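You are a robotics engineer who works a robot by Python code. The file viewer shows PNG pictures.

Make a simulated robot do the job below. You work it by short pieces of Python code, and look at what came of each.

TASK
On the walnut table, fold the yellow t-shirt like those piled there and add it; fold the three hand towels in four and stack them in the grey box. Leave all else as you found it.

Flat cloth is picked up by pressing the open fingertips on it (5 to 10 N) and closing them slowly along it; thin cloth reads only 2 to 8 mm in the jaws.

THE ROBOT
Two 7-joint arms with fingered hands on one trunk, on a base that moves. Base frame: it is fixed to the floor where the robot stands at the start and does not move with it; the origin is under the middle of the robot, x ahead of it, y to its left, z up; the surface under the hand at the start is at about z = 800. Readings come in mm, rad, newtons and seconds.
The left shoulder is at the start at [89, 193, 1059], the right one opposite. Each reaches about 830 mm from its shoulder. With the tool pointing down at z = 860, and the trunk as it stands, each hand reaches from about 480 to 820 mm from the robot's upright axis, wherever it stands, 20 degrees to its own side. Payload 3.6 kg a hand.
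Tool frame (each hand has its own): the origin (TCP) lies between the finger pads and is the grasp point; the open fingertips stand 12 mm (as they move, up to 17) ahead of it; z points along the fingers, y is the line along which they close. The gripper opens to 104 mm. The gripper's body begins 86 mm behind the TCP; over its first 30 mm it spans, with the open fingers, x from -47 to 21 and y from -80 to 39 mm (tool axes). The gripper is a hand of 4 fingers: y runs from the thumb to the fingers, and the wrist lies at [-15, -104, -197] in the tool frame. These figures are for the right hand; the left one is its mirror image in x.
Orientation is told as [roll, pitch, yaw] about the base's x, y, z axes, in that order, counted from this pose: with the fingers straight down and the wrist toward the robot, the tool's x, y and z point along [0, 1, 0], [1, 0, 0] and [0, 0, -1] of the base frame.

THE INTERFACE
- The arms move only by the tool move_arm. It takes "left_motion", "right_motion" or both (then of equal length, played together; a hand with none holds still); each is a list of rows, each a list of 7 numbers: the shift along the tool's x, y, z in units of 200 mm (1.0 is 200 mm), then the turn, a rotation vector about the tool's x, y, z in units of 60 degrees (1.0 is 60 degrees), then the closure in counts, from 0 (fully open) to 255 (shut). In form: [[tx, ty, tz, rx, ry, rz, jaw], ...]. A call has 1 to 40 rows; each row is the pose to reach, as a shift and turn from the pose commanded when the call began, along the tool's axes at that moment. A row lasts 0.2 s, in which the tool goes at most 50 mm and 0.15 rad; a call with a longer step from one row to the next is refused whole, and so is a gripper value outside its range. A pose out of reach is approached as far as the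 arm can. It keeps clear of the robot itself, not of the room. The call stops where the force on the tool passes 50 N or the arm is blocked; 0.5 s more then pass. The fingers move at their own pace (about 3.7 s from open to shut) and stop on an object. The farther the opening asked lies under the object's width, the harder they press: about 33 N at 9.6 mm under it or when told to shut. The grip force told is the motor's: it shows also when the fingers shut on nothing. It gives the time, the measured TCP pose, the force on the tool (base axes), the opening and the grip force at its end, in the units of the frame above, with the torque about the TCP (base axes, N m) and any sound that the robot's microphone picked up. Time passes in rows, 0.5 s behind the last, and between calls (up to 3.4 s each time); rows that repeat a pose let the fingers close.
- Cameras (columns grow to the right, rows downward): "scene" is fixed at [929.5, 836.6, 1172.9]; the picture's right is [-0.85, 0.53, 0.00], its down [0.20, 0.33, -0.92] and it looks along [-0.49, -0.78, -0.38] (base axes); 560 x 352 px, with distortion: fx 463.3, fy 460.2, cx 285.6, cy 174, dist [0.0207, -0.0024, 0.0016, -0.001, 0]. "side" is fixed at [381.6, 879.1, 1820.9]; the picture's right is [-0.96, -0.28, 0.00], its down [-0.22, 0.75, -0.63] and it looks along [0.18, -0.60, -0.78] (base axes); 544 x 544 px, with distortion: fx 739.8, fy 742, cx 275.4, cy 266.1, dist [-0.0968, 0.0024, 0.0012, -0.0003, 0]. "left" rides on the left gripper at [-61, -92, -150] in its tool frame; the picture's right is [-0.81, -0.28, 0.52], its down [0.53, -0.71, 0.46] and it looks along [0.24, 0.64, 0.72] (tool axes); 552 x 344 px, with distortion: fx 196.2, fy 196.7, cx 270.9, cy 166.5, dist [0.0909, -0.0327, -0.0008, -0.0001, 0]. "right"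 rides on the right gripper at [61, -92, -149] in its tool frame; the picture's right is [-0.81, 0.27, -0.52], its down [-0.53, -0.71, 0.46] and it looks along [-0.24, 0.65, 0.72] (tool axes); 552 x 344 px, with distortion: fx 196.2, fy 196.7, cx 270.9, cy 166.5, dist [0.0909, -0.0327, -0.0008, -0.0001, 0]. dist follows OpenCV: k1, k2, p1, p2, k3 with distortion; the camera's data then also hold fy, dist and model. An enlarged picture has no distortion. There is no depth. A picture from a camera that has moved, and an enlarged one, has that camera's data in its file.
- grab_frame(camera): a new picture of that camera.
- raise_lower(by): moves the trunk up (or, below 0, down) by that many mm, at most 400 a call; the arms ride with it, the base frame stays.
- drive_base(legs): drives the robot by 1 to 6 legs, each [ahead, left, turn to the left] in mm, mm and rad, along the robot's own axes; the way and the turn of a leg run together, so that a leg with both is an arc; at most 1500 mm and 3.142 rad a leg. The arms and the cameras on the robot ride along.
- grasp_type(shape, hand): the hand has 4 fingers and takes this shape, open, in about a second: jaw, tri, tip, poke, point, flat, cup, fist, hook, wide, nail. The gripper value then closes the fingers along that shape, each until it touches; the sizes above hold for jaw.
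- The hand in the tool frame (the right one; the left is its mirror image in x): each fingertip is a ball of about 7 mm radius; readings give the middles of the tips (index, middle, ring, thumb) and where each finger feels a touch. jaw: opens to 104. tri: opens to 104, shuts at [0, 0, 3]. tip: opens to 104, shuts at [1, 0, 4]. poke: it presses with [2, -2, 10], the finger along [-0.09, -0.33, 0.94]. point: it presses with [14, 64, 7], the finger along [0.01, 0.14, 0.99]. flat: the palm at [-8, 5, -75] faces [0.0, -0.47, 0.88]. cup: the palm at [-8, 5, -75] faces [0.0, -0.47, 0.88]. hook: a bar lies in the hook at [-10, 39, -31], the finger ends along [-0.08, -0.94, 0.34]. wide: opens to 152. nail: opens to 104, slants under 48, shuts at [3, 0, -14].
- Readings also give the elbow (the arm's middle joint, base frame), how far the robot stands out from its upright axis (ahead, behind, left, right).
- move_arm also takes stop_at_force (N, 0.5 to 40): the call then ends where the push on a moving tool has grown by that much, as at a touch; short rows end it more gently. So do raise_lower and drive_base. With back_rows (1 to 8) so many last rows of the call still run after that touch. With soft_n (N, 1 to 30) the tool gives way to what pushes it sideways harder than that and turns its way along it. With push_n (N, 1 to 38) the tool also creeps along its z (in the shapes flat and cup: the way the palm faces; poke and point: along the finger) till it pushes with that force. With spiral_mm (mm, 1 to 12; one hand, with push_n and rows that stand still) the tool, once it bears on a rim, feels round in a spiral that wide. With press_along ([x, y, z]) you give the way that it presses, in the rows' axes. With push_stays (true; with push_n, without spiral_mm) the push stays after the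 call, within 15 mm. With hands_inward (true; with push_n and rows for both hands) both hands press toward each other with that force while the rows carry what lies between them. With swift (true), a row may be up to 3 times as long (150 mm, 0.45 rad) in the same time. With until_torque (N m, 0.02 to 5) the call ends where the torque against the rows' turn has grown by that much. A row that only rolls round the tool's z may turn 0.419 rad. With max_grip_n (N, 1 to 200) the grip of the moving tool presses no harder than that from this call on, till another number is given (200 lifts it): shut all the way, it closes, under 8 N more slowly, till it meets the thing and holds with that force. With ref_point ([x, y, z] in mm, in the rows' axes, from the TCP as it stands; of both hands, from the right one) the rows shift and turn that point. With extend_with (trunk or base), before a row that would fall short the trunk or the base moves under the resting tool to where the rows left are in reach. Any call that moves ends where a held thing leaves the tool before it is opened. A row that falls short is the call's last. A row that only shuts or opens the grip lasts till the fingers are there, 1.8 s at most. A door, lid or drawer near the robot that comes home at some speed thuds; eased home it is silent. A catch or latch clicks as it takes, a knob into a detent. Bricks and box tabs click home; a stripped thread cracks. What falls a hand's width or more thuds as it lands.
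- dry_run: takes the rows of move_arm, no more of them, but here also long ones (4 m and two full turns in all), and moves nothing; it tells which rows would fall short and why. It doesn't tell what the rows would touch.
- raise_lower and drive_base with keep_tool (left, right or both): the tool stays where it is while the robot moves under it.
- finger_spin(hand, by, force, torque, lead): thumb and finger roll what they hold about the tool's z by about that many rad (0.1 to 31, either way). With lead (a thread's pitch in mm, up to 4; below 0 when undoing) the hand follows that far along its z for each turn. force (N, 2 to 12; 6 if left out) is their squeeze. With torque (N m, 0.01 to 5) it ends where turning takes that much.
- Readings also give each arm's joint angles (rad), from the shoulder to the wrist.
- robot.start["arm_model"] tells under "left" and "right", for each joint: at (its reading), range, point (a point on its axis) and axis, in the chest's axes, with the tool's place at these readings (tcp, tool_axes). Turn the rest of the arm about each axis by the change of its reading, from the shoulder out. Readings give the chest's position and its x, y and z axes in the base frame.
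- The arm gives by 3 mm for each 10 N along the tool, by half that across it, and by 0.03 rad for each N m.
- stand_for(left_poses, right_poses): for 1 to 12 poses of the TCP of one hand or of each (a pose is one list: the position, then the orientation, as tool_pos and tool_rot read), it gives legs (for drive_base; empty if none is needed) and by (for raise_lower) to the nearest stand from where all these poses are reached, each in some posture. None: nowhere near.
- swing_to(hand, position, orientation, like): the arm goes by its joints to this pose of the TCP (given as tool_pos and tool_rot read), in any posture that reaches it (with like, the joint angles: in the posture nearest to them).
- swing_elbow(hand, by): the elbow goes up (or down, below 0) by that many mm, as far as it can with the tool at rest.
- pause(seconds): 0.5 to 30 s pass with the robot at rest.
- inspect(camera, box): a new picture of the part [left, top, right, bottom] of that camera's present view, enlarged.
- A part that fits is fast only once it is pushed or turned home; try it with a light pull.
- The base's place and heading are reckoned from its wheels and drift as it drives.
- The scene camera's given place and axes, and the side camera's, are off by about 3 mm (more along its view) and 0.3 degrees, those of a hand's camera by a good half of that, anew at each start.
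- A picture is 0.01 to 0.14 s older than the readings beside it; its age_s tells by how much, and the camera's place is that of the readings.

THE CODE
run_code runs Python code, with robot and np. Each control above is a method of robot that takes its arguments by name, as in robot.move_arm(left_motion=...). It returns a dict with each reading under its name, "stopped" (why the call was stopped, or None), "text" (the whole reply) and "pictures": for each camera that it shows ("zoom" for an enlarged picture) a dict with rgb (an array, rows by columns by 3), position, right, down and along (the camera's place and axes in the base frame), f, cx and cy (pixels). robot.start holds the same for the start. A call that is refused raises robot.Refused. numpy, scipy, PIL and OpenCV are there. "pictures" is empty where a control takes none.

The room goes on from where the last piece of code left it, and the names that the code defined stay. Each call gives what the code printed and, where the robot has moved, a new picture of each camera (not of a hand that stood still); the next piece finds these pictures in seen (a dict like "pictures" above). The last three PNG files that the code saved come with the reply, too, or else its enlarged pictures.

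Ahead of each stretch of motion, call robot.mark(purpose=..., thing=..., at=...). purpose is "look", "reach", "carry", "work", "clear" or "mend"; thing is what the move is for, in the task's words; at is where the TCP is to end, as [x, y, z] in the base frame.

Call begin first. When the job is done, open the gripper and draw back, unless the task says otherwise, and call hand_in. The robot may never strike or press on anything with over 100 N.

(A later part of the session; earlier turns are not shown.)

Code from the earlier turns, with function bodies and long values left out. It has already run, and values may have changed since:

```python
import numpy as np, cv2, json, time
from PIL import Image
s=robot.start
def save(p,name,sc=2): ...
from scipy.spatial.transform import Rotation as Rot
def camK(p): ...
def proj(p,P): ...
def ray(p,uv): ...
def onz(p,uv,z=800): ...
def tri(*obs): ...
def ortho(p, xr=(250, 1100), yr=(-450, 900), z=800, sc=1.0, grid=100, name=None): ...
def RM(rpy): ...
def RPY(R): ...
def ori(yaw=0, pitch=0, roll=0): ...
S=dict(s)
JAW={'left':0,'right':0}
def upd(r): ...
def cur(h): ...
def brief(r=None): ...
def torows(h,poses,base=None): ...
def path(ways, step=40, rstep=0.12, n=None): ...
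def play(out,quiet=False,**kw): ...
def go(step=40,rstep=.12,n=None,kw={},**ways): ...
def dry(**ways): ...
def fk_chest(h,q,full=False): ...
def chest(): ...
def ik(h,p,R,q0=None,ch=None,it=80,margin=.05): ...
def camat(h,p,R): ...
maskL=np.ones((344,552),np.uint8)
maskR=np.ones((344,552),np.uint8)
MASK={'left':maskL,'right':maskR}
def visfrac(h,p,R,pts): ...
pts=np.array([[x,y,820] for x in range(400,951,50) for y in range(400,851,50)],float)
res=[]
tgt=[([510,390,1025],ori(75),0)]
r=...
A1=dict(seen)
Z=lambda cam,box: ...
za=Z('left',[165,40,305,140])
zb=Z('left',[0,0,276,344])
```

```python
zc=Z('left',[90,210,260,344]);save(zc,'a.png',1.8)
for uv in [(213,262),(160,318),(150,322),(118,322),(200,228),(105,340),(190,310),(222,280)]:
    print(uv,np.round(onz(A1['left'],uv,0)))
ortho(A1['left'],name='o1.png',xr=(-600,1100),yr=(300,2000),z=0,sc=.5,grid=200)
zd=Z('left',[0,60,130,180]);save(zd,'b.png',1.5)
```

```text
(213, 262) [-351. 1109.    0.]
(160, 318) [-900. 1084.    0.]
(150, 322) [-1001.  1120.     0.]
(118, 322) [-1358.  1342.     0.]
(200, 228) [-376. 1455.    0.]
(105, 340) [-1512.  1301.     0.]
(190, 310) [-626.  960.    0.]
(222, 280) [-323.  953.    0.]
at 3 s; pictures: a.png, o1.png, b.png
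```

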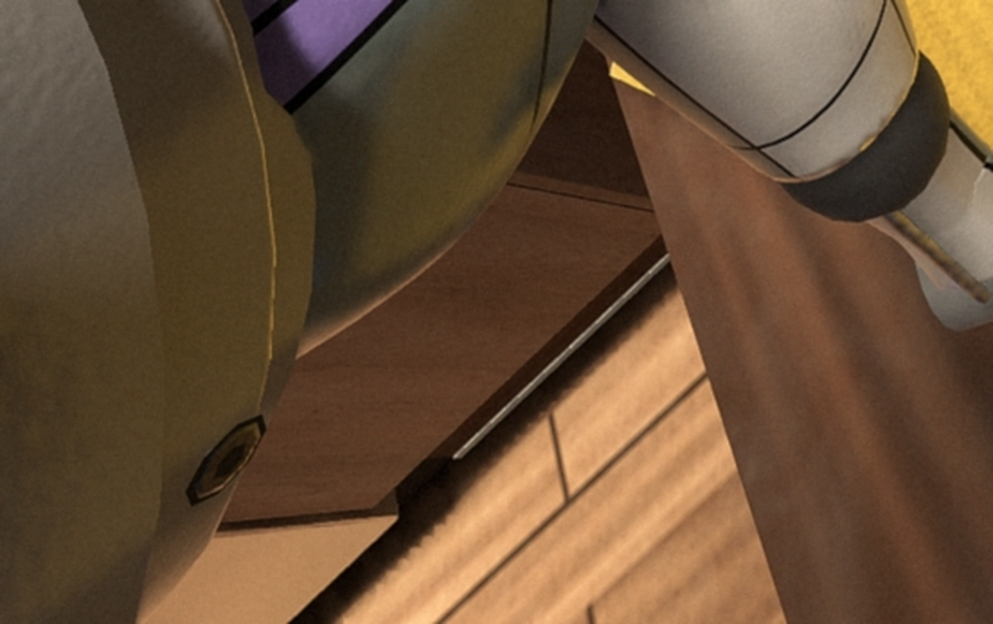

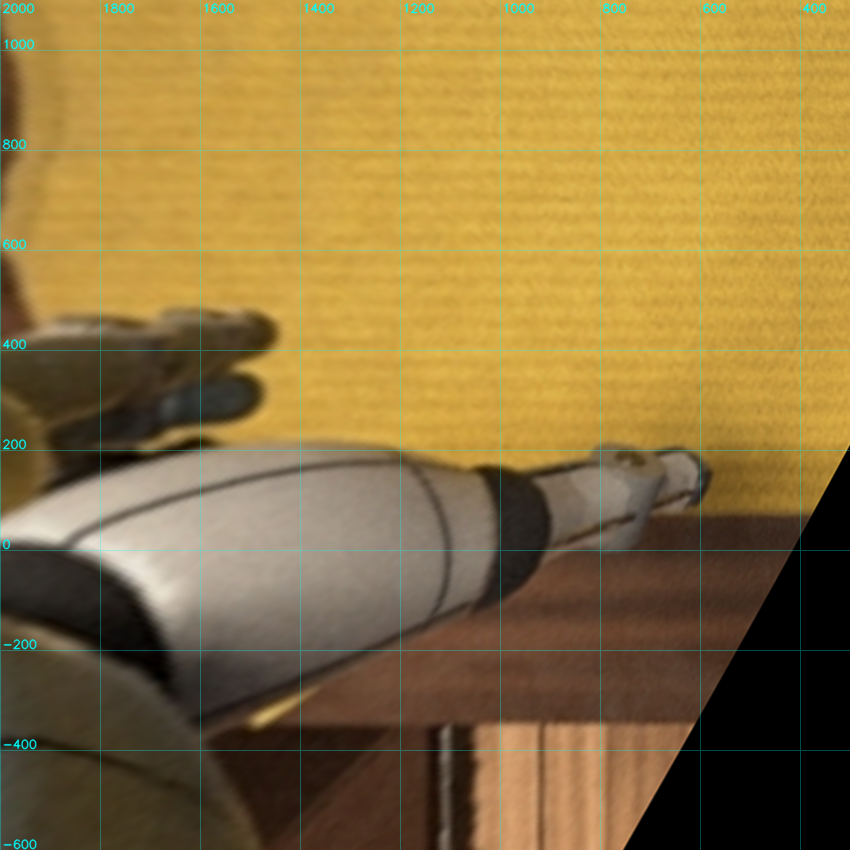

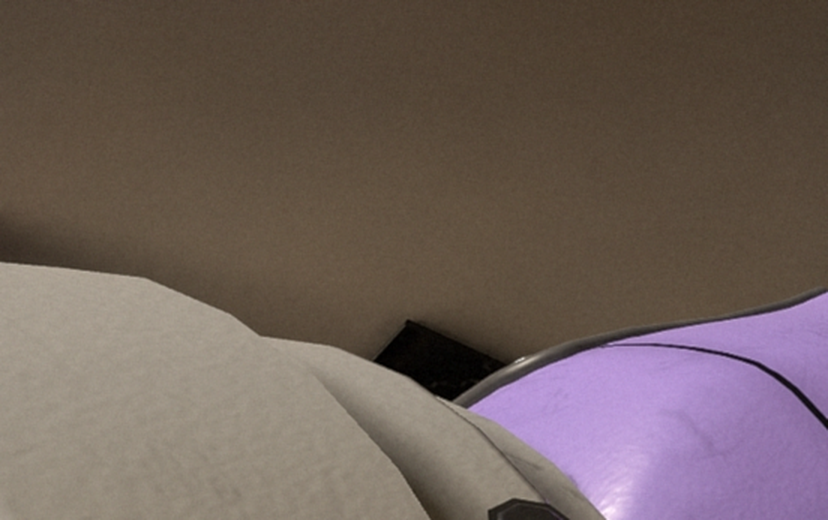

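```python
def ony(p,uv,y):
    C,v=ray(p,uv);return C+v*(y-C[1])/v[1]
for nm,p,uv in [('black tip',zd,(408/1.5,320/1.5)),('black l',zd,(375/1.5,358/1.5)),('black r',zd,(502/1.5,364/1.5)),('cab line a',zc,(508/1.8,184/1.8)),('cab line b',zc,(652/1.8,210/1.8)),('cab bot',zc,(660/1.8,236/1.8)),('cab bot2',zc,(398/1.8,490/1.8)),('cab left',zc,(220/1.8,527/1.8)),('cab far',zc,(590/1.8,30/1.8)),('blk2',zb,(255/1.6,217/1.6))]:
    print(nm,[np.round(ony(p,uv,y)).tolist() for y in(1080,1300,1500)])
ze=Z('left',[230,0,350,75]);save(ze,'a.png',1.5)
print(np.round(onz(A1['left'],(285,6),800)),np.round(onz(A1['left'],(190,113),800)))
```

```text
black tip [[115.0, 1080.0, 1086.0], [-4.0, 1300.0, 1062.0], [-112.0, 1500.0, 1039.0]]
black l [[77.0, 1080.0, 1086.0], [-52.0, 1300.0, 1061.0], [-170.0, 1500.0, 1038.0]]
black r [[114.0, 1080.0, 1029.0], [-5.0, 1300.0, 988.0], [-114.0, 1500.0, 951.0]]
cab line a [[-247.0, 1080.0, 378.0], [-467.0, 1300.0, 157.0], [-666.0, 1500.0, -44.0]]
cab line b [[-245.0, 1080.0, 140.0], [-464.0, 1300.0, -148.0], [-663.0, 1500.0, -409.0]]
cab bot [[-289.0, 1080.0, 82.0], [-521.0, 1300.0, -222.0], [-731.0, 1500.0, -497.0]]
cab bot2 [[-861.0, 1080.0, 78.0], [-1250.0, 1300.0, -226.0], [-1605.0, 1500.0, -503.0]]
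cab left [[-913.0, 1080.0, 297.0], [-1317.0, 1300.0, 53.0], [-1684.0, 1500.0, -168.0]]
cab far [[-4.0, 1080.0, 463.0], [-156.0, 1300.0, 266.0], [-295.0, 1500.0, 86.0]]
blk2 [[112.0, 1080.0, 1081.0], [-7.0, 1300.0, 1055.0], [-116.0, 1500.0, 1031.0]]
[1026. 1279.  800.] [ 384. 1248.  800.]
at 3 s; pictures: a.png
```

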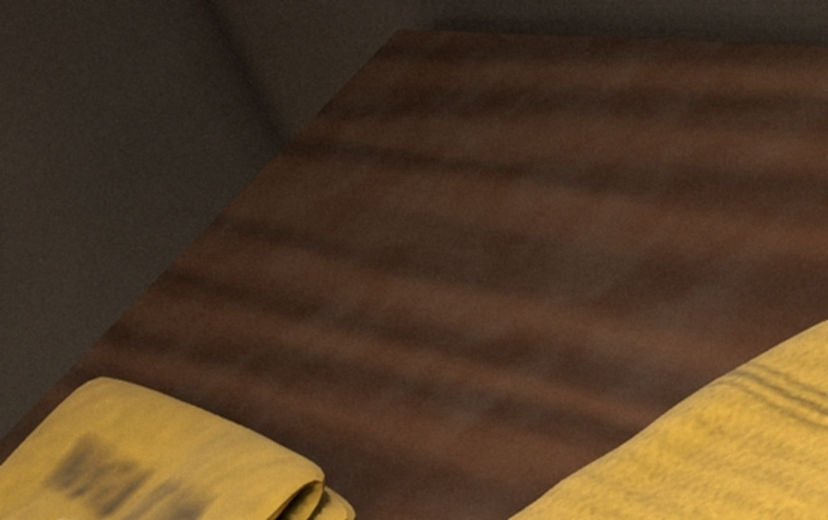

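```python
def pose(p,yaw=0,pitch=0,roll=0): return [*map(float,p),*RPY(oriL(yaw,pitch,roll)).tolist()]
def oriL(yaw=0,pitch=0,roll=0): return Rot.from_euler('z',yaw,degrees=True).as_matrix()@ori(0,pitch,roll)
def sf(L=None,Rr=None):
    kw={}
    if L: kw['left_poses']=L
    if Rr: kw['right_poses']=Rr
    r=robot.stand_for(**kw);print(r['text'] if isinstance(r,dict) else r);return r
sf([pose([305,630,810]),pose([509,630,1010],0,10),pose([713,630,825],0,25)],[pose([410,145,810]),pose([509,145,910],0,10),pose([608,145,825],0,25)])
sf([pose([993,630,810]),pose([789,630,1010],0,-10),pose([585,630,825],0,-25)],[pose([888,145,810]),pose([789,145,910],0,-10),pose([690,145,825],0,-25)])
sf([pose([730,1140,850]),pose([400,1140,1200],0,-40)],[pose([730,910,850]),pose([400,910,1200],0,-40)])
for bx in(0,-60,-120,-180):
  for h,p,pit in[('left',[305,230,810],0),('left',[509,230,1010],10),('left',[713,230,825],25),('right',[410,-255,810],0),('right',[608,-255,825],25)]:
    q,e,er,pts=ik(h,np.array(p)-[bx,0,0],ori(0,pit),q0=s[h+'_joint angles'])
    print(bx,h,p,round(e,1),round(er,3),np.round(q,2),np.round(pts[3]))
```

```text
legs: [[150.0, 225.0, 0.0], [0.0, 0.0, -0.524]]
by: 100.0
legs: None
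by: None
legs: [[225.0, 750.0, 0.0]]
by: 0.0
0 left [305, 230, 810] 85.8 0.194 [ 0.31  1.14  0.23  2.46  1.01 -1.38  0.7 ] [ 80. 479. 933.]
0 left [509, 230, 1010] 0.2 0.0 [ 1.99  0.89 -0.75  1.93  1.27 -1.95  0.81] [ 302.  422. 1040.]
0 left [713, 230, 825] 9.8 0.039 [ 2.14  0.1  -0.78  0.08  0.78 -1.35 -0.06] [ 402.  204. 1068.]
0 right [410, -255, 810] 14.3 0.029 [ 1.72  1.48 -1.32  2.46 -2.31  1.15 -2.01] [ 142. -501. 1040.]
0 right [608, -255, 825] 0.0 0.0 [ 1.97  0.75 -1.26  1.3  -1.87  1.51 -2.63] [ 333. -385. 1018.]
-60 left [305, 230, 810] 49.5 0.106 [ 0.71  1.03 -0.11  2.46  0.83 -1.58  0.78] [134. 458. 898.]
-60 left [509, 230, 1010] 0.1 0.002 [ 2.    0.75 -0.75  1.67  1.12 -1.92  0.65] [ 331.  390. 1037.]
-60 left [713, 230, 825] 60.1 0.079 [ 2.13  0.1  -0.8   0.08  0.76 -1.31 -0.04] [ 402.  203. 1064.]
-60 right [410, -255, 810] 0.1 0.0 [ 1.72  1.35 -1.27  2.33 -2.31  1.19 -2.05] [ 179. -491. 1024.]
-60 right [608, -255, 825] 0.3 0.0 [ 2.04  0.52 -1.27  0.83 -1.88  1.46 -2.86] [ 372. -322. 1029.]
-120 left [305, 230, 810] 9.1 0.018 [ 0.84  0.97 -0.24  2.46  0.7  -1.62  0.81] [158. 445. 887.]
-120 left [509, 230, 1010] 0.1 0.0 [ 2.01  0.56 -0.66  1.37  0.9  -1.9   0.44] [ 363.  343. 1035.]
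-120 left [713, 230, 825] 109.4 0.142 [ 2.12  0.09 -0.82  0.08  0.74 -1.26 -0.03] [ 402.  199. 1062.]
-120 right [410, -255, 810] 0.0 0.0 [ 1.76  1.2  -1.26  2.1  -2.26  1.18 -2.16] [ 219. -473. 1010.]
-120 right [608, -255, 825] 23.9 0.067 [ 2.18  0.36 -1.65  0.51 -1.57  1.27 -2.95] [ 391. -274. 1056.]
-180 left [305, 230, 810] 0.1 0.0 [ 1.02  0.9  -0.37  2.29  0.67 -1.6   0.76] [195. 430. 883.]
-180 left [509, 230, 1010] 0.3 0.0 [ 2.13  0.42 -0.71  0.97  0.82 -1.75  0.27] [ 383.  301. 1066.]
-180 left [713, 230, 825] 159.1 0.203 [ 2.12  0.08 -0.84  0.08  0.72 -1.2  -0.02] [ 402.  195. 1059.]
-180 right [410, -255, 810] 0.0 0.0 [ 1.81  1.05 -1.26  1.85 -2.22  1.16 -2.28] [ 259. -450. 1002.]
-180 right [608, -255, 825] 59.9 0.159 [ 2.18  0.29 -1.67  0.42 -1.57  1.18 -2.95] [ 396. -255. 1055.]
at 3 s; pictures: scene, side
```

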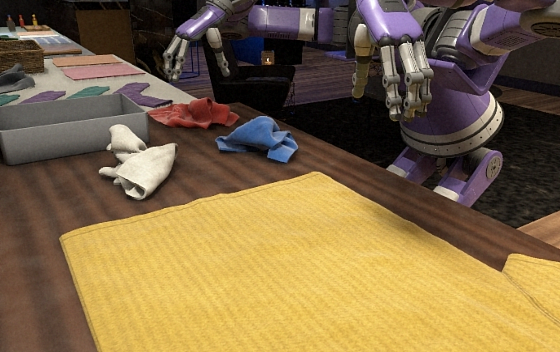

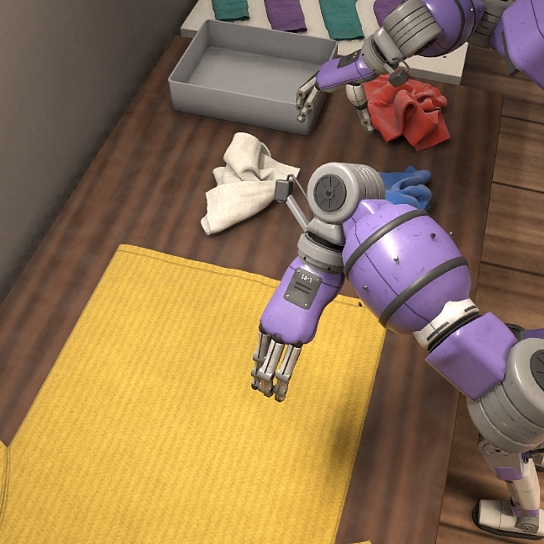

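```python
za=Z('scene',[360,20,530,220]);save(za,'a.png',2)
zb=Z('side',[400,280,544,544]);save(zb,'b.png',1.7)
for uv in[(400,130),(403,100),(445,150),(490,165),(497,125),(388,167),(437,188)]:
    print(uv,[np.round(ony(A1['scene'],uv,y)).tolist() for y in(-100,0,100)])
for uv in[(472,512),(480,500),(490,530)]: print(uv,np.round(onz(A1['side'],uv,30)))
```

```text
(400, 130) [[-52.0, -100.0, 767.0], [53.0, -0.0, 811.0], [158.0, 100.0, 854.0]]
(403, 100) [[-52.0, -100.0, 858.0], [53.0, 0.0, 892.0], [158.0, 100.0, 925.0]]
(445, 150) [[-266.0, -100.0, 664.0], [-138.0, 0.0, 718.0], [-11.0, 100.0, 773.0]]
(490, 165) [[-525.0, -100.0, 557.0], [-369.0, 0.0, 623.0], [-214.0, 100.0, 689.0]]
(497, 125) [[-523.0, -100.0, 709.0], [-368.0, 0.0, 758.0], [-213.0, 100.0, 808.0]]
(388, 167) [[-17.0, -100.0, 656.0], [84.0, 0.0, 712.0], [185.0, 100.0, 767.0]]
(437, 188) [[-253.0, -100.0, 530.0], [-126.0, 0.0, 599.0], [-0.0, 100.0, 668.0]]
(472, 512) [101. 103.  30.]
(480, 500) [86. 67. 30.]
(490, 530) [ 52. 137.  30.]
at 3 s; pictures: a.png, b.png
```

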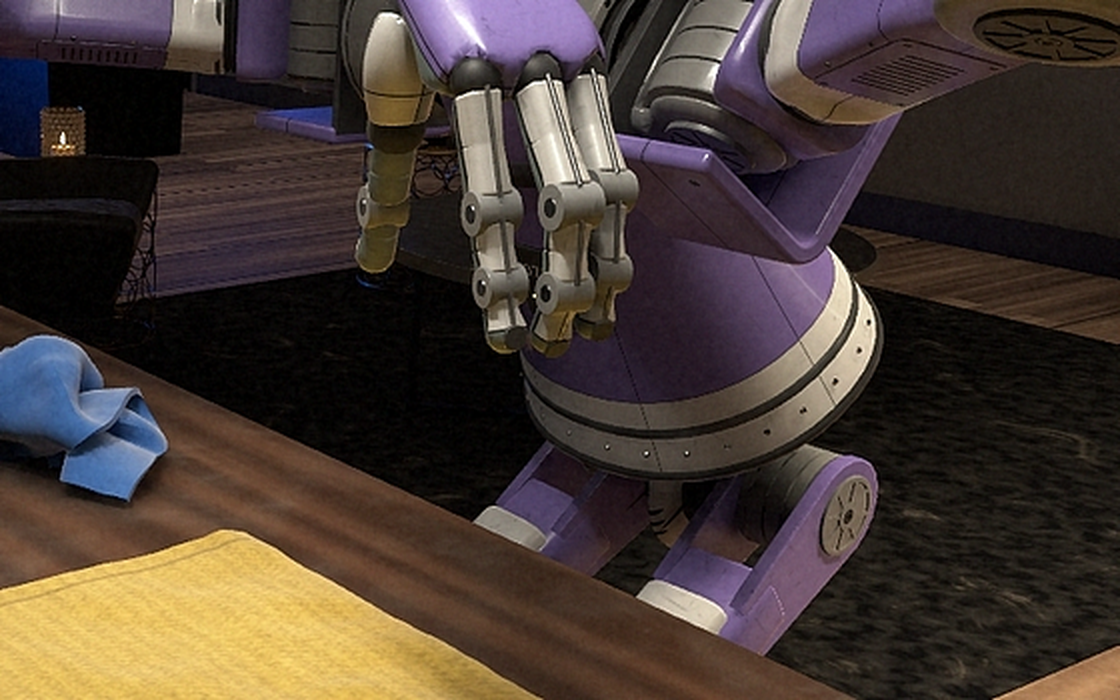

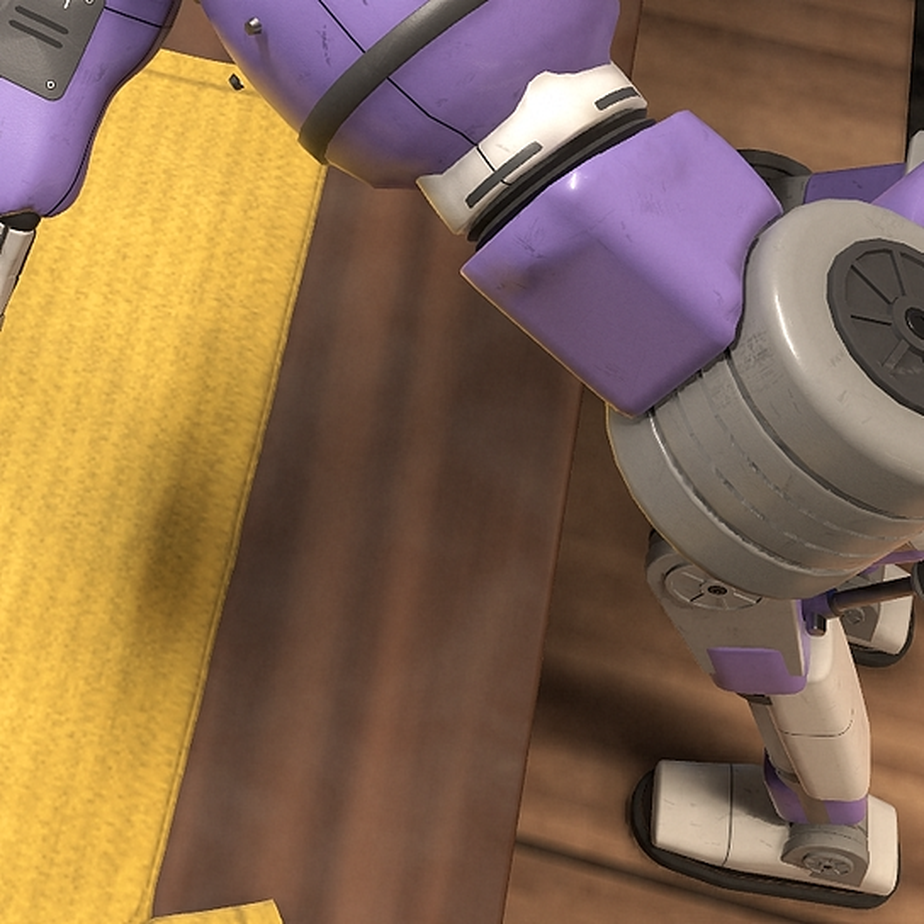

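```python
robot.mark(purpose='reach',thing='yellow t-shirt',at=[380,775,1025])
r=upd(robot.drive_base(legs=[[-125,388,0.003]]));print(r['text'])
```

```text
time: 7.0
left_tool_pos: [376.5, 783.1, 1025.2]
left_tool_rot: [-0.002, 0.003, 1.314]
left_wrist_force: [-0.4, -0.2, -0.1]
left_wrist_torque: [0.02, -0.06, -0.02]
left_gripper_width: 103.7
left_gripper_force: 0.1
left_shape: jaw
left_fingertips: [[-5.3, 58.5, 2.8], [11.3, 58.7, 4.7], [27.1, 59.6, -0.2], [0.1, -58.4, 0.9]]
left_joint angles: [2.779, 1.072, -1.82, 1.772, 1.262, -2.004, 1.796]
left_elbow: [103.0, 845.0, 1151.0]
right_tool_pos: [430.0, 294.5, 986.6]
right_tool_rot: [0.0, 0.0, 0.005]
right_wrist_force: [0.2, -0.1, 0.3]
right_wrist_torque: [0.01, 0.04, 0.01]
right_gripper_width: 103.7
right_gripper_force: 0.0
right_shape: jaw
right_fingertips: [[6.0, 58.3, 3.4], [-10.8, 59.4, 4.1], [-27.3, 58.9, -0.5], [-0.1, -59.1, 2.4]]
right_joint angles: [2.194, 0.653, -1.176, 1.906, -2.042, 1.707, -2.021]
right_elbow: [224.0, 32.0, 1074.0]
trunk travel left (down, up): [-288.0, 248.0]
robot x, y, heading: [-131.9, 387.1, 0.003]
stands out: [640.0, 290.0, 520.0, 430.0]
chest position: [-58.5, 390.2, 1070.4]
chest axes: [[0.8205, 0.0052, -0.5717], [-0.0061, 1.0, 0.0004], [0.5716, 0.0031, 0.8205]]
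at 7 s; pictures: scene, right, left, side
```

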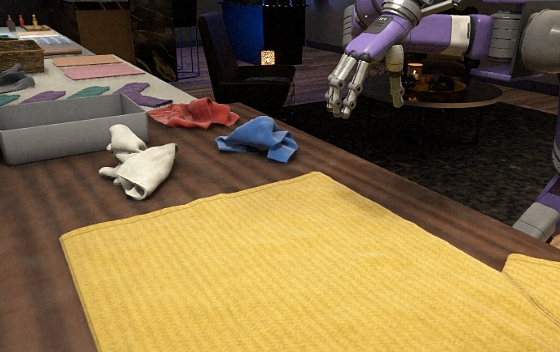

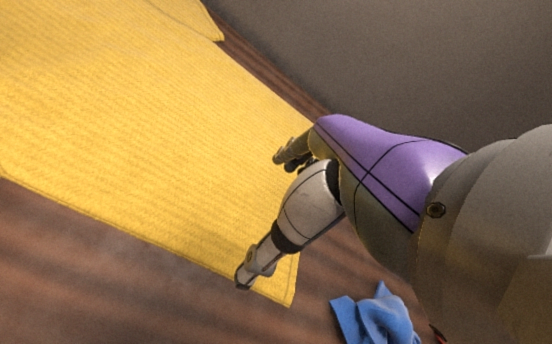

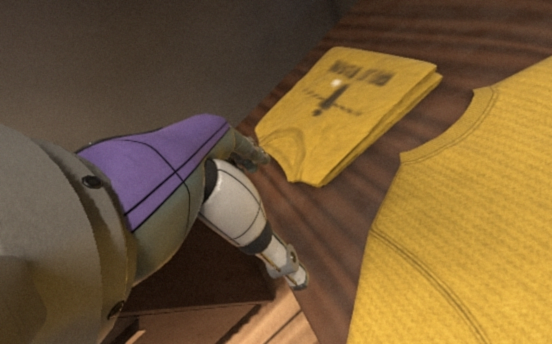

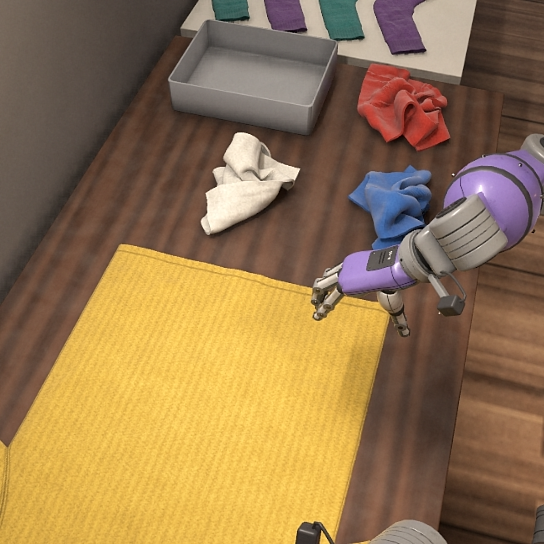

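```python
A2=dict(seen)
zp=Z('left',[235,30,460,200]);save(zp,'a.png',2)
ortho(A2['left'],name='o1.png',xr=(200,1100),yr=(400,1350),z=803,sc=1)
ortho(A2['right'],name='o2.png',xr=(200,1100),yr=(0,950),z=803,sc=1)
```

```text
at 7 s; pictures: a.png, o1.png, o2.png
```

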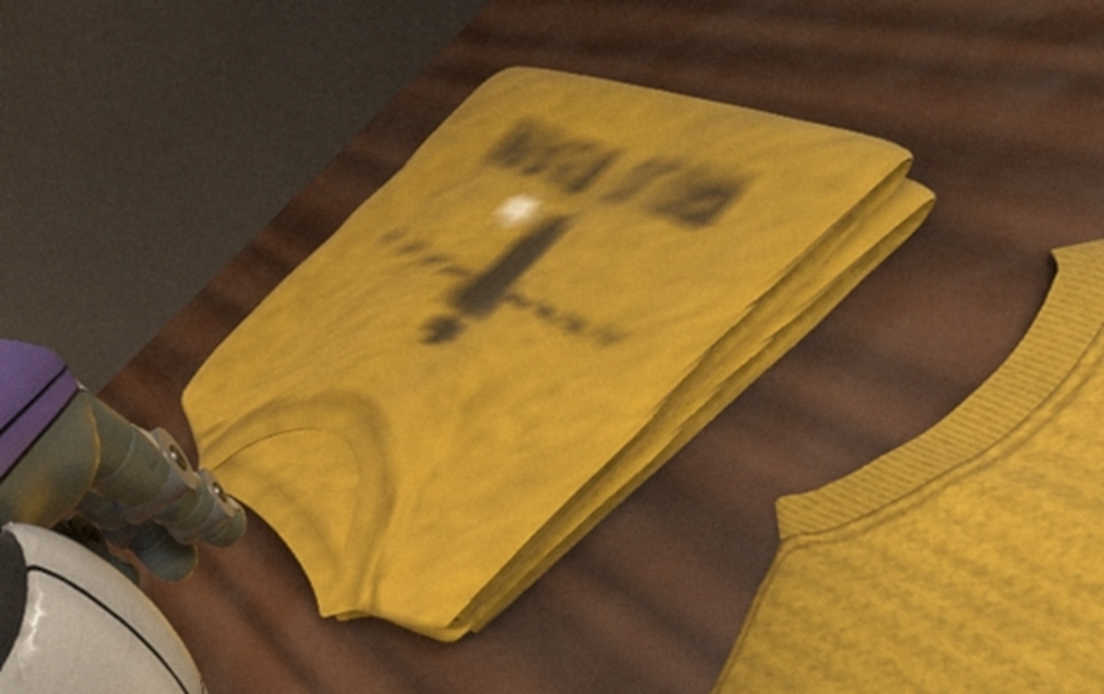

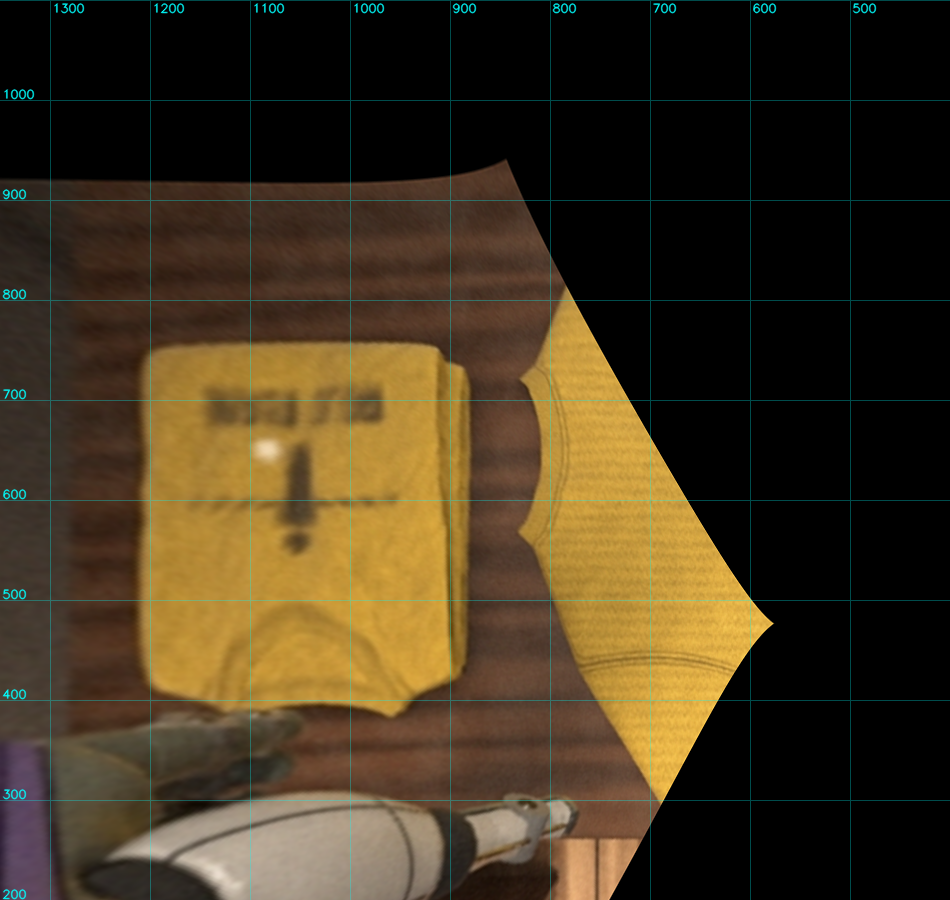

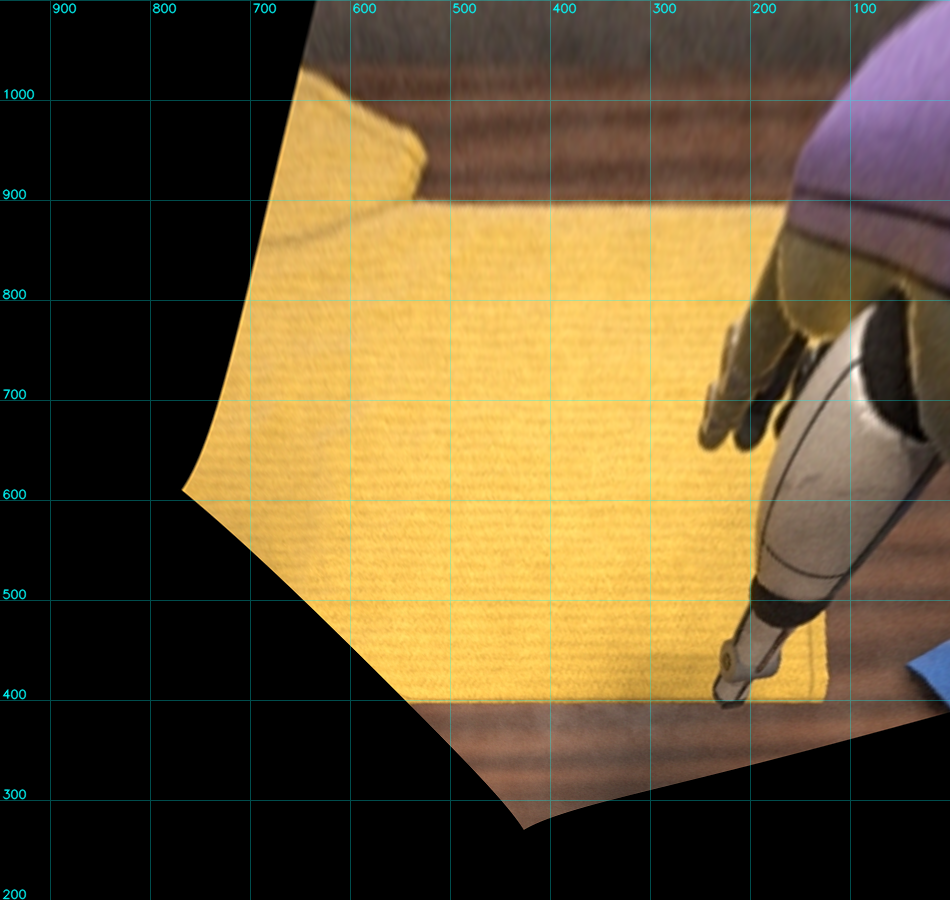

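```python
X,e=tri((A1['left'],(237.4,78.8)),(zp,(259,104)));print(X,e)
zt=X[2]
for nm,uv in dict(farL=(512,68),farR=(912,155),nearL=(183,402),nearR=(465,630),neckR=(325,616),neckL=(205,462)).items():
    print(nm,np.round(onz(zp,(uv[0]/2,uv[1]/2),zt-3)))
print('bottom',np.round(onz(zp,(935/2,200/2),810)),np.round(onz(zp,(478/2,632/2),803)))
# shirt
for nm,p,uv in [('hem near side',A2['side'],(392,306)),('hem near scene',A2['scene'],(317,171.5)),('hem near right',A2['right'],(290,307)),('armpit scene',A2['scene'],(502,272)),('tip',A2['scene'],(510,253.5)),('armpit right',A2['right'],(2,177))]:
    print(nm,np.round(onz(p,uv,804)))
```

```text
[ 630.77134435 1045.07255137  838.36697292] [2.9987225942661073, 2.99872259426594]
farL [ 719. 1146.  835.]
farR [720. 889. 835.]
nearL [ 411. 1142.  835.]
nearR [431. 870. 835.]
neckR [387. 930. 835.]
neckL [ 394. 1081.  835.]
bottom [723. 879. 810.] [436. 882. 803.]
hem near side [401. 117. 804.]
hem near scene [398. 108. 804.]
hem near right [399. 126. 804.]
armpit scene [395. 538. 804.]
tip [343. 515. 804.]
armpit right [396. 538. 804.]
at 7 s; pictures: none, as the robot has not moved
```

```python
L=[([335,700,930],ori(25),100),([308,655,850],ori(0),150)]
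Rr=[([432,185,905],ori(0),100),([432,150,850],ori(0),150)]
out=path(dict(left=L,right=Rr))
r=robot.dry_run(**{h+'_motion':torows(h,o) for h,o in out.items()});print(r['text'])
if 'every row' in r['text']:
    robot.mark(purpose='reach',thing='yellow t-shirt',at=[308,655,850])
    r=play(out);brief();print(S['left_fingertips'],S['right_fingertips'],S['left_joint angles'])
```

```text
every row is in reach
left fingertips at the last pose, as now bent (base frame): [[366.0, 649.0, 847.0], [367.0, 666.0, 846.0], [368.0, 682.0, 850.0], [249.0, 655.0, 848.0]]
right fingertips at the last pose, as now bent (base frame): [[490.0, 156.0, 847.0], [491.0, 139.0, 846.0], [491.0, 122.0, 850.0], [373.0, 150.0, 848.0]]
>> ["left joints allow a turn about the tool's z of: [4.014, -1.745]", "right joints allow a turn about the tool's z of: [5.585, -0.524]"]
t 10.0 stopped None base [-132.0, 387.4, 0.005] trunk [-288.0, 248.0]
  left [307.7, 655.0, 849.7] [0.0, 0.0, -0.1] F [0.0, -0.2, 0.2] w 40.2 g 0.0 elb [17.0, 891.0, 1064.0]
  right [431.9, 150.1, 849.9] [0.0, 0.0, -0.1] F [0.0, 0.2, 0.2] w 43.0 g 0.0 elb [122.0, -66.0, 1016.0]
[[-6.4, 26.3, 4.6], [11.2, 26.4, 4.0], [26.9, 29.2, 0.7], [0.3, -25.8, 3.5]] [[5.5, 26.7, 3.6], [-11.3, 28.2, 3.4], [-26.3, 29.9, -0.2], [-0.7, -27.9, 3.2]] [2.358, 1.463, -1.812, 2.44, 0.97, -1.176, 1.1]
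at 10 s; pictures: scene, right, left, side
```

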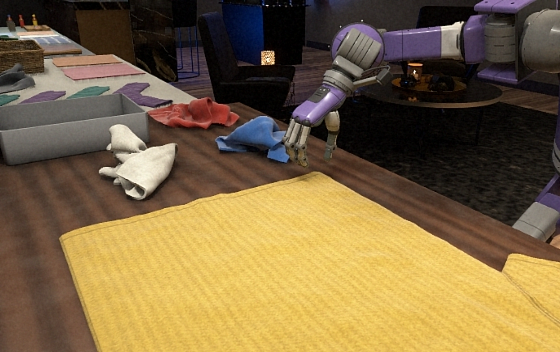

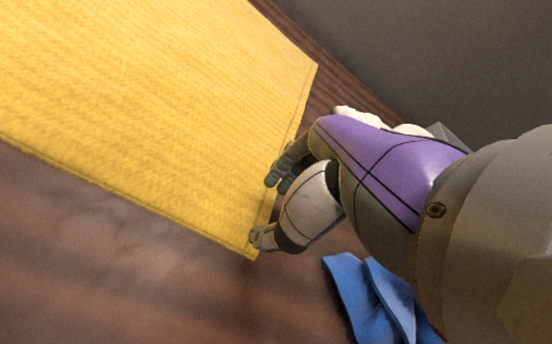

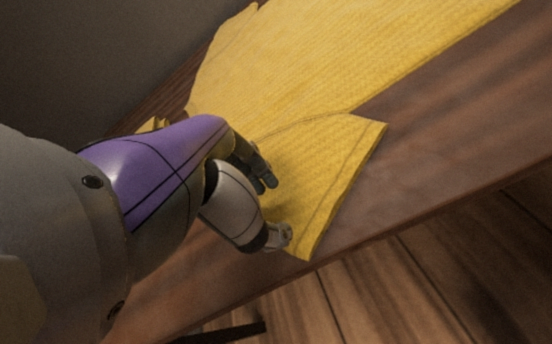

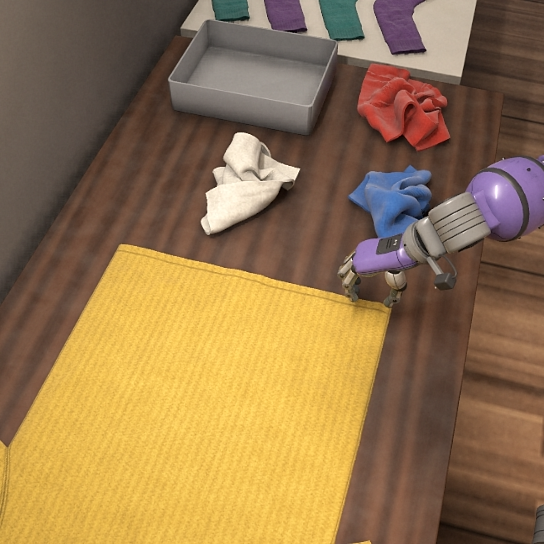

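```python
A3=dict(seen)
def tips(h):
    p,R=cur(h);return p+np.array(S[h+'_fingertips'])@R.T
def omark(p,xr,yr,z=804,sc=3,grid=20,pts=(),name='o.png'):
    im=ortho(p,xr=xr,yr=yr,z=z,sc=sc,grid=grid)
    for q in pts: cv2.circle(im,(int((yr[1]-q[1])*sc),int((xr[1]-q[0])*sc)),int(7*sc),(255,0,255),1,cv2.LINE_AA)
    if name: Image.fromarray(im).save(name)
    return im
zl=Z('left',[230,90,420,280]);zr=Z('right',[170,130,340,290])
a=omark(zl,(230,450),(490,720),pts=tips('left'),name=None);b=omark(zr,(340,560),(60,260),pts=tips('right'),name=None)
Image.fromarray(np.hstack([a,b])).save('o.png');save(zl,'a.png',1.5)
print(tri((A3['left'],(309,261)),(zb0:=A1['left'],(202,223.5))))
print(tri((A3['right'],(256,260)),(A2['right'],(290,307))))
```

```text
(array([264.33439672, 659.0352493 , 805.70546594]), [2.114483896425963, 2.1144838964258326])
(array([398.86567795, 124.58315784, 802.35164891]), [0.28302950181388864, 0.28302950181379855])
at 10 s; pictures: o.png, a.png
```

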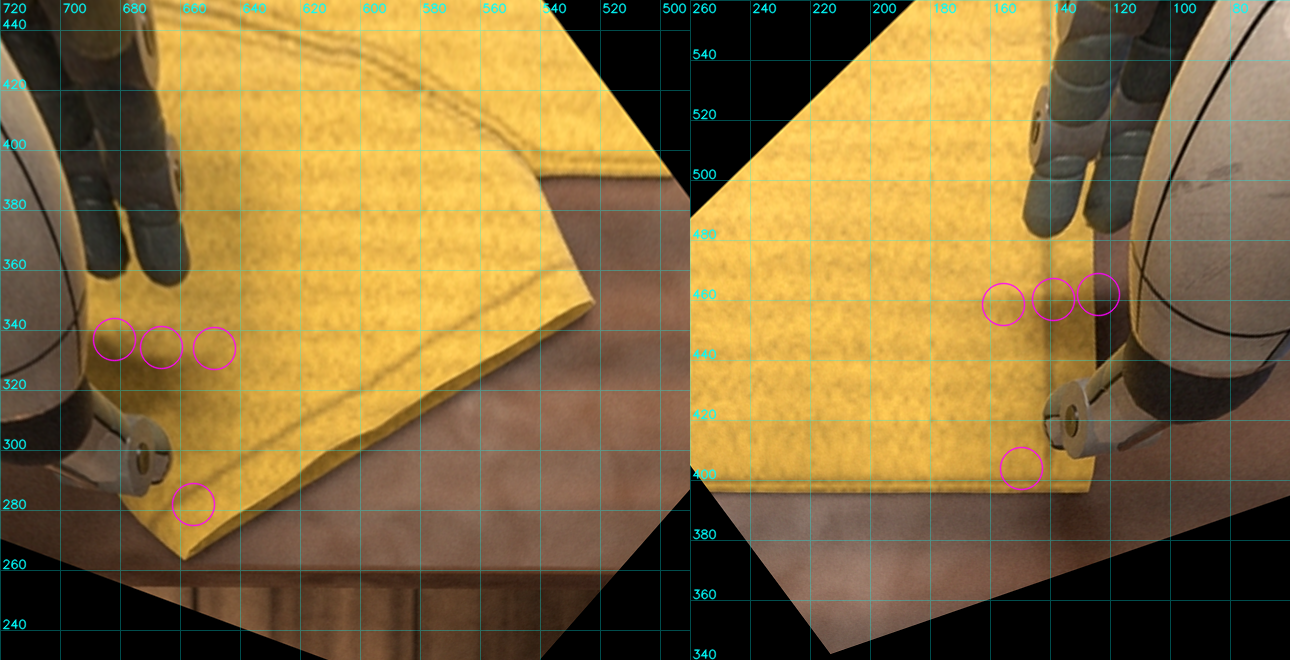

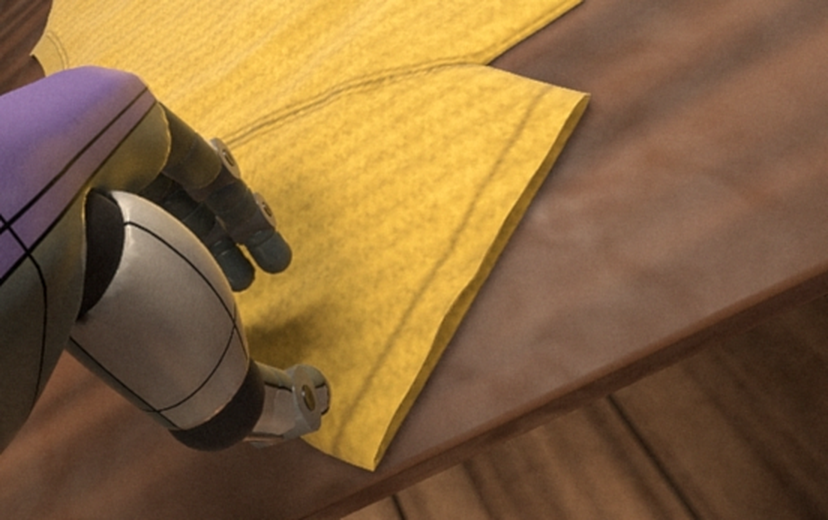

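```python
def pinch(hs,push=7,keep=None,nclose=10,pre=3,post=3,frac=1.0,**kw):
    # keep: per hand +1 fingers stay, -1 thumb stays, 0 centre
    out={}
    for h in hs:
        p,R=cur(h);j0=JAW[h];w=S[h+'_gripper_width']
        k=(keep or {}).get(h,0)
        d=R[:,1].copy();d[2]=0;d/=np.linalg.norm(d)
        sh=d*k*(w-5)/2*frac
        o=[(p,R,j0)]*pre
        for i in range(1,nclose+1): o.append((p+sh*i/nclose,R,j0+(255-j0)*i/nclose))
        o+=[o[-1]]*post
        out[h]=o
    r=play(out,push_n=push,**kw);brief();return r
robot.mark(purpose='reach',thing='yellow t-shirt',at=[305,652,816])
go(left=[([305,652,820],ori(0),150)],right=[([431,152,820],ori(0),150)],n=3);brief()
robot.mark(purpose='work',thing='yellow t-shirt',at=[323,652,814])
r=pinch(['left','right'],keep={'left':1,'right':1});print(r['text'])
zl=Z('left',[200,110,400,280]);zr=Z('right',[170,130,340,290])
```

```text
>> ["left joints allow a turn about the tool's z of: [4.014, -1.745]", "right joints allow a turn about the tool's z of: [5.585, -0.524]"]
t 11.0 stopped None base [-132.0, 387.4, 0.005] trunk [-288.0, 248.0]
  left [304.8, 652.6, 820.0] [-0.1, 0.0, 0.0] F [0.0, -0.1, -0.3] w 43.7 g 0.0 elb [20.0, 890.0, 1058.0]
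  right [431.6, 152.9, 819.9] [0.0, 0.0, -0.1] F [-0.1, 0.0, 0.3] w 43.5 g 0.1 elb [121.0, -64.0, 1005.0]
>> ["left joints allow a turn about the tool's z of: [4.014, -1.92]", "right joints allow a turn about the tool's z of: [5.585, -0.524]"]
t 14.7 stopped None base [-132.0, 387.4, 0.003] trunk [-288.0, 248.0]
  left [323.9, 651.2, 811.9] [-0.3, -0.3, 0.0] F [-1.0, -1.3, 8.4] w 3.5 g 33.5 elb [36.0, 886.0, 1057.0]
  right [450.5, 152.7, 813.0] [0.1, -0.4, -0.1] F [-1.2, 0.2, 8.2] w 1.8 g 33.1 elb [131.0, -57.0, 999.0]
time: 14.7
left_tool_pos: [323.9, 651.2, 811.9]
left_tool_rot: [-0.005, -0.005, 0.0]
left_wrist_force: [-1.0, -1.3, 8.4]
left_mean force: [-1.01, 0.08, 8.11]
left_wrist_torque: [-0.06, -0.08, 0.0]
left_gripper_width: 3.5
left_gripper_force: 33.5
left_shape: jaw
left_fingertips: [[-5.4, 9.3, 2.8], [11.0, 5.0, 2.0], [25.9, 5.4, -0.3], [0.1, -3.8, 0.2]]
left_joint angles: [2.243, 1.398, -1.847, 2.37, 0.827, -1.091, 1.173]
left_elbow: [36.0, 886.0, 1057.0]
right_tool_pos: [450.5, 152.7, 813.0]
right_tool_rot: [0.002, -0.007, -0.002]
right_wrist_force: [-1.2, 0.2, 8.2]
right_mean force: [-0.95, -0.41, 8.07]
right_wrist_torque: [0.03, -0.05, 0.02]
right_gripper_width: 1.8
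right_gripper_force: 33.1
right_shape: jaw
right_fingertips: [[5.7, 9.4, 4.1], [-11.3, 5.2, 1.4], [-26.8, 4.7, -0.2], [1.7, -2.6, 0.1]]
right_joint angles: [1.787, 1.044, -1.241, 1.909, -2.26, 1.196, -2.22]
right_elbow: [131.0, -57.0, 999.0]
left joints allow a turn about the tool's z of: [4.014, -1.92]
right joints allow a turn about the tool's z of: [5.585, -0.524]
trunk travel left (down, up): [-288.0, 248.0]
robot x, y, heading: [-132.0, 387.4, 0.003]
stands out: [630.0, 290.0, 560.0, 520.0]
chest position: [-59.8, 390.6, 1070.9]
chest axes: [[0.8214, 0.005, -0.5704], [-0.006, 1.0, 0.0001], [0.5703, 0.0033, 0.8214]]
at 15 s; pictures: scene, right, left, side, 036_zoom.png, 037_zoom.png
```

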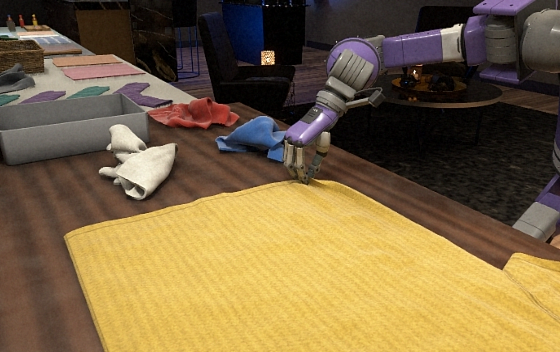

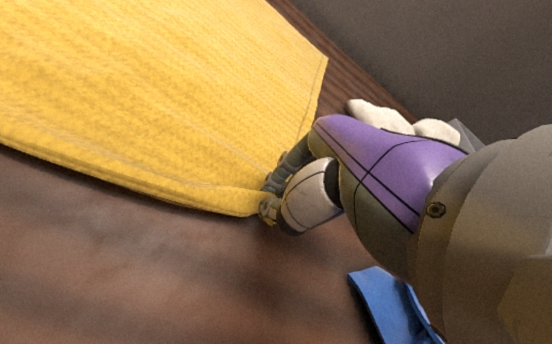

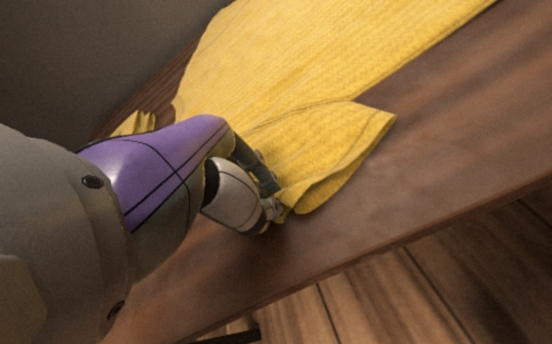

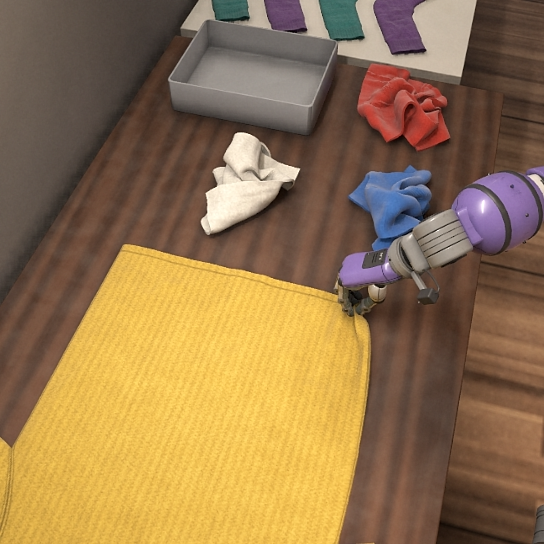

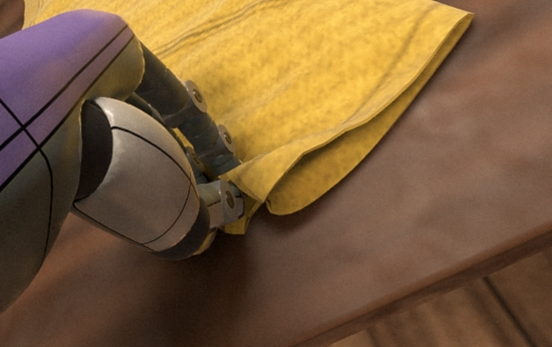

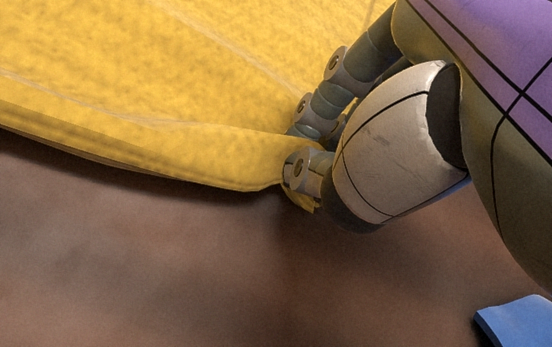

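```python
sf([pose([985,652,812])],[pose([862,150,812])])
sf([pose([985,652,812])])
sf([pose([960,640,812])],[pose([862,150,812])])
sf([pose([685,652,830],0,25)],[pose([560,152,830],0,25)])
c,Rc=chest()
for bx in(0,40,80,140,180):
  for by in(387,450):
    ch=(c+[bx+132,by-387,0],Rc)
    o=[]
    for h,p,pit in[('left',[510,652,980],10),('left',[685,652,830],25),('right',[505,152,860],10),('right',[560,152,828],25),('left',[985,652,812],0),('right',[862,152,812],0)]:
        q,e,er,pts=ik(h,p,ori(0,pit),ch=ch);o.append(round(e))
    print(bx,by,o)
```

```text
legs: [[375.0, 150.0, 0.0]]
by: 0.0
legs: [[375.0, 75.0, 0.0], [0.0, 0.0, -0.262]]
by: 100.0
legs: [[375.0, 150.0, 0.0]]
by: 0.0
legs: [[225.0, 75.0, 0.0]]
by: -100.0
0 387 [0, 0, 0, 0, 214, 51]
0 450 [0, 0, 0, 0, 210, 59]
40 387 [0, 0, 0, 0, 170, 23]
40 450 [0, 0, 0, 0, 165, 32]
80 387 [0, 0, 0, 0, 126, 0]
80 450 [0, 0, 0, 0, 121, 9]
140 387 [0, 0, 26, 0, 62, 0]
140 450 [2, 0, 9, 0, 57, 0]
180 387 [14, 0, 50, 0, 20, 0]
180 450 [24, 0, 31, 0, 14, 0]
at 15 s; pictures: scene, side
```

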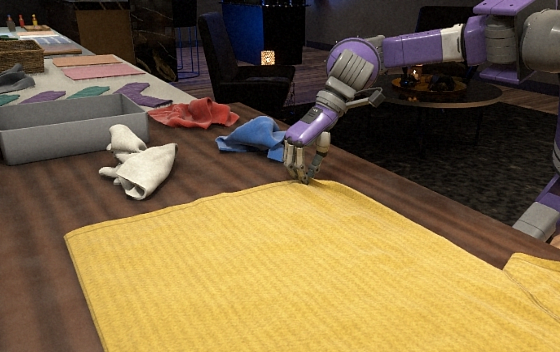

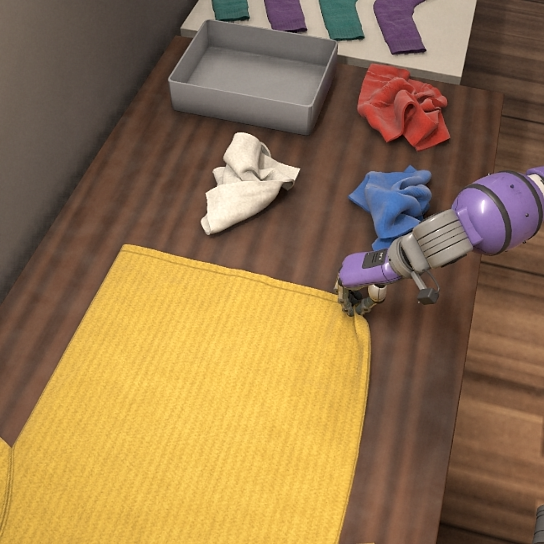

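```python
brief()
L=[([345,652,862],ori(0,2),255),([435,652,935],ori(0,8),255)]
Rr=[([458,153,832],ori(0,2),255),([495,153,860],ori(0,8),255)]
out=path(dict(left=L,right=Rr),step=22)
r=robot.dry_run(**{h+'_motion':torows(h,o) for h,o in out.items()});print(r['text'])
if 'every row' in r['text']:
    robot.mark(purpose='work',thing='yellow t-shirt',at=[435,652,935])
    r=play(out,quiet=True);brief()
```

```text
t 14.7 stopped None base [-132.0, 387.4, 0.003] trunk [-288.0, 248.0]
  left [323.9, 651.2, 811.9] [-0.3, -0.3, 0.0] F [-1.0, -1.3, 8.4] w 3.5 g 33.5 elb [36.0, 886.0, 1057.0]
  right [450.5, 152.7, 813.0] [0.1, -0.4, -0.1] F [-1.2, 0.2, 8.2] w 1.8 g 33.1 elb [131.0, -57.0, 999.0]
every row is in reach
left fingertips at the last pose, as now bent (base frame): [[444.0, 647.0, 927.0], [441.0, 664.0, 928.0], [441.0, 680.0, 930.0], [432.0, 653.0, 932.0]]
right fingertips at the last pose, as now bent (base frame): [[503.0, 159.0, 850.0], [500.0, 142.0, 853.0], [499.0, 126.0, 855.0], [492.0, 155.0, 856.0]]
t 16.9 stopped None base [-132.0, 387.4, 0.005] trunk [-288.0, 248.0]
  left [436.3, 653.1, 931.0] [0.2, 8.1, 0.1] F [0.1, -0.2, 0.1] w 3.0 g 33.2 elb [131.0, 840.0, 1105.0]
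  right [495.2, 153.3, 855.5] [-0.2, 8.2, 0.5] F [-0.1, 0.1, 0.3] w 0.0 g 33.1 elb [181.0, -18.0, 1019.0]
at 17 s; pictures: scene, right, left, side
```

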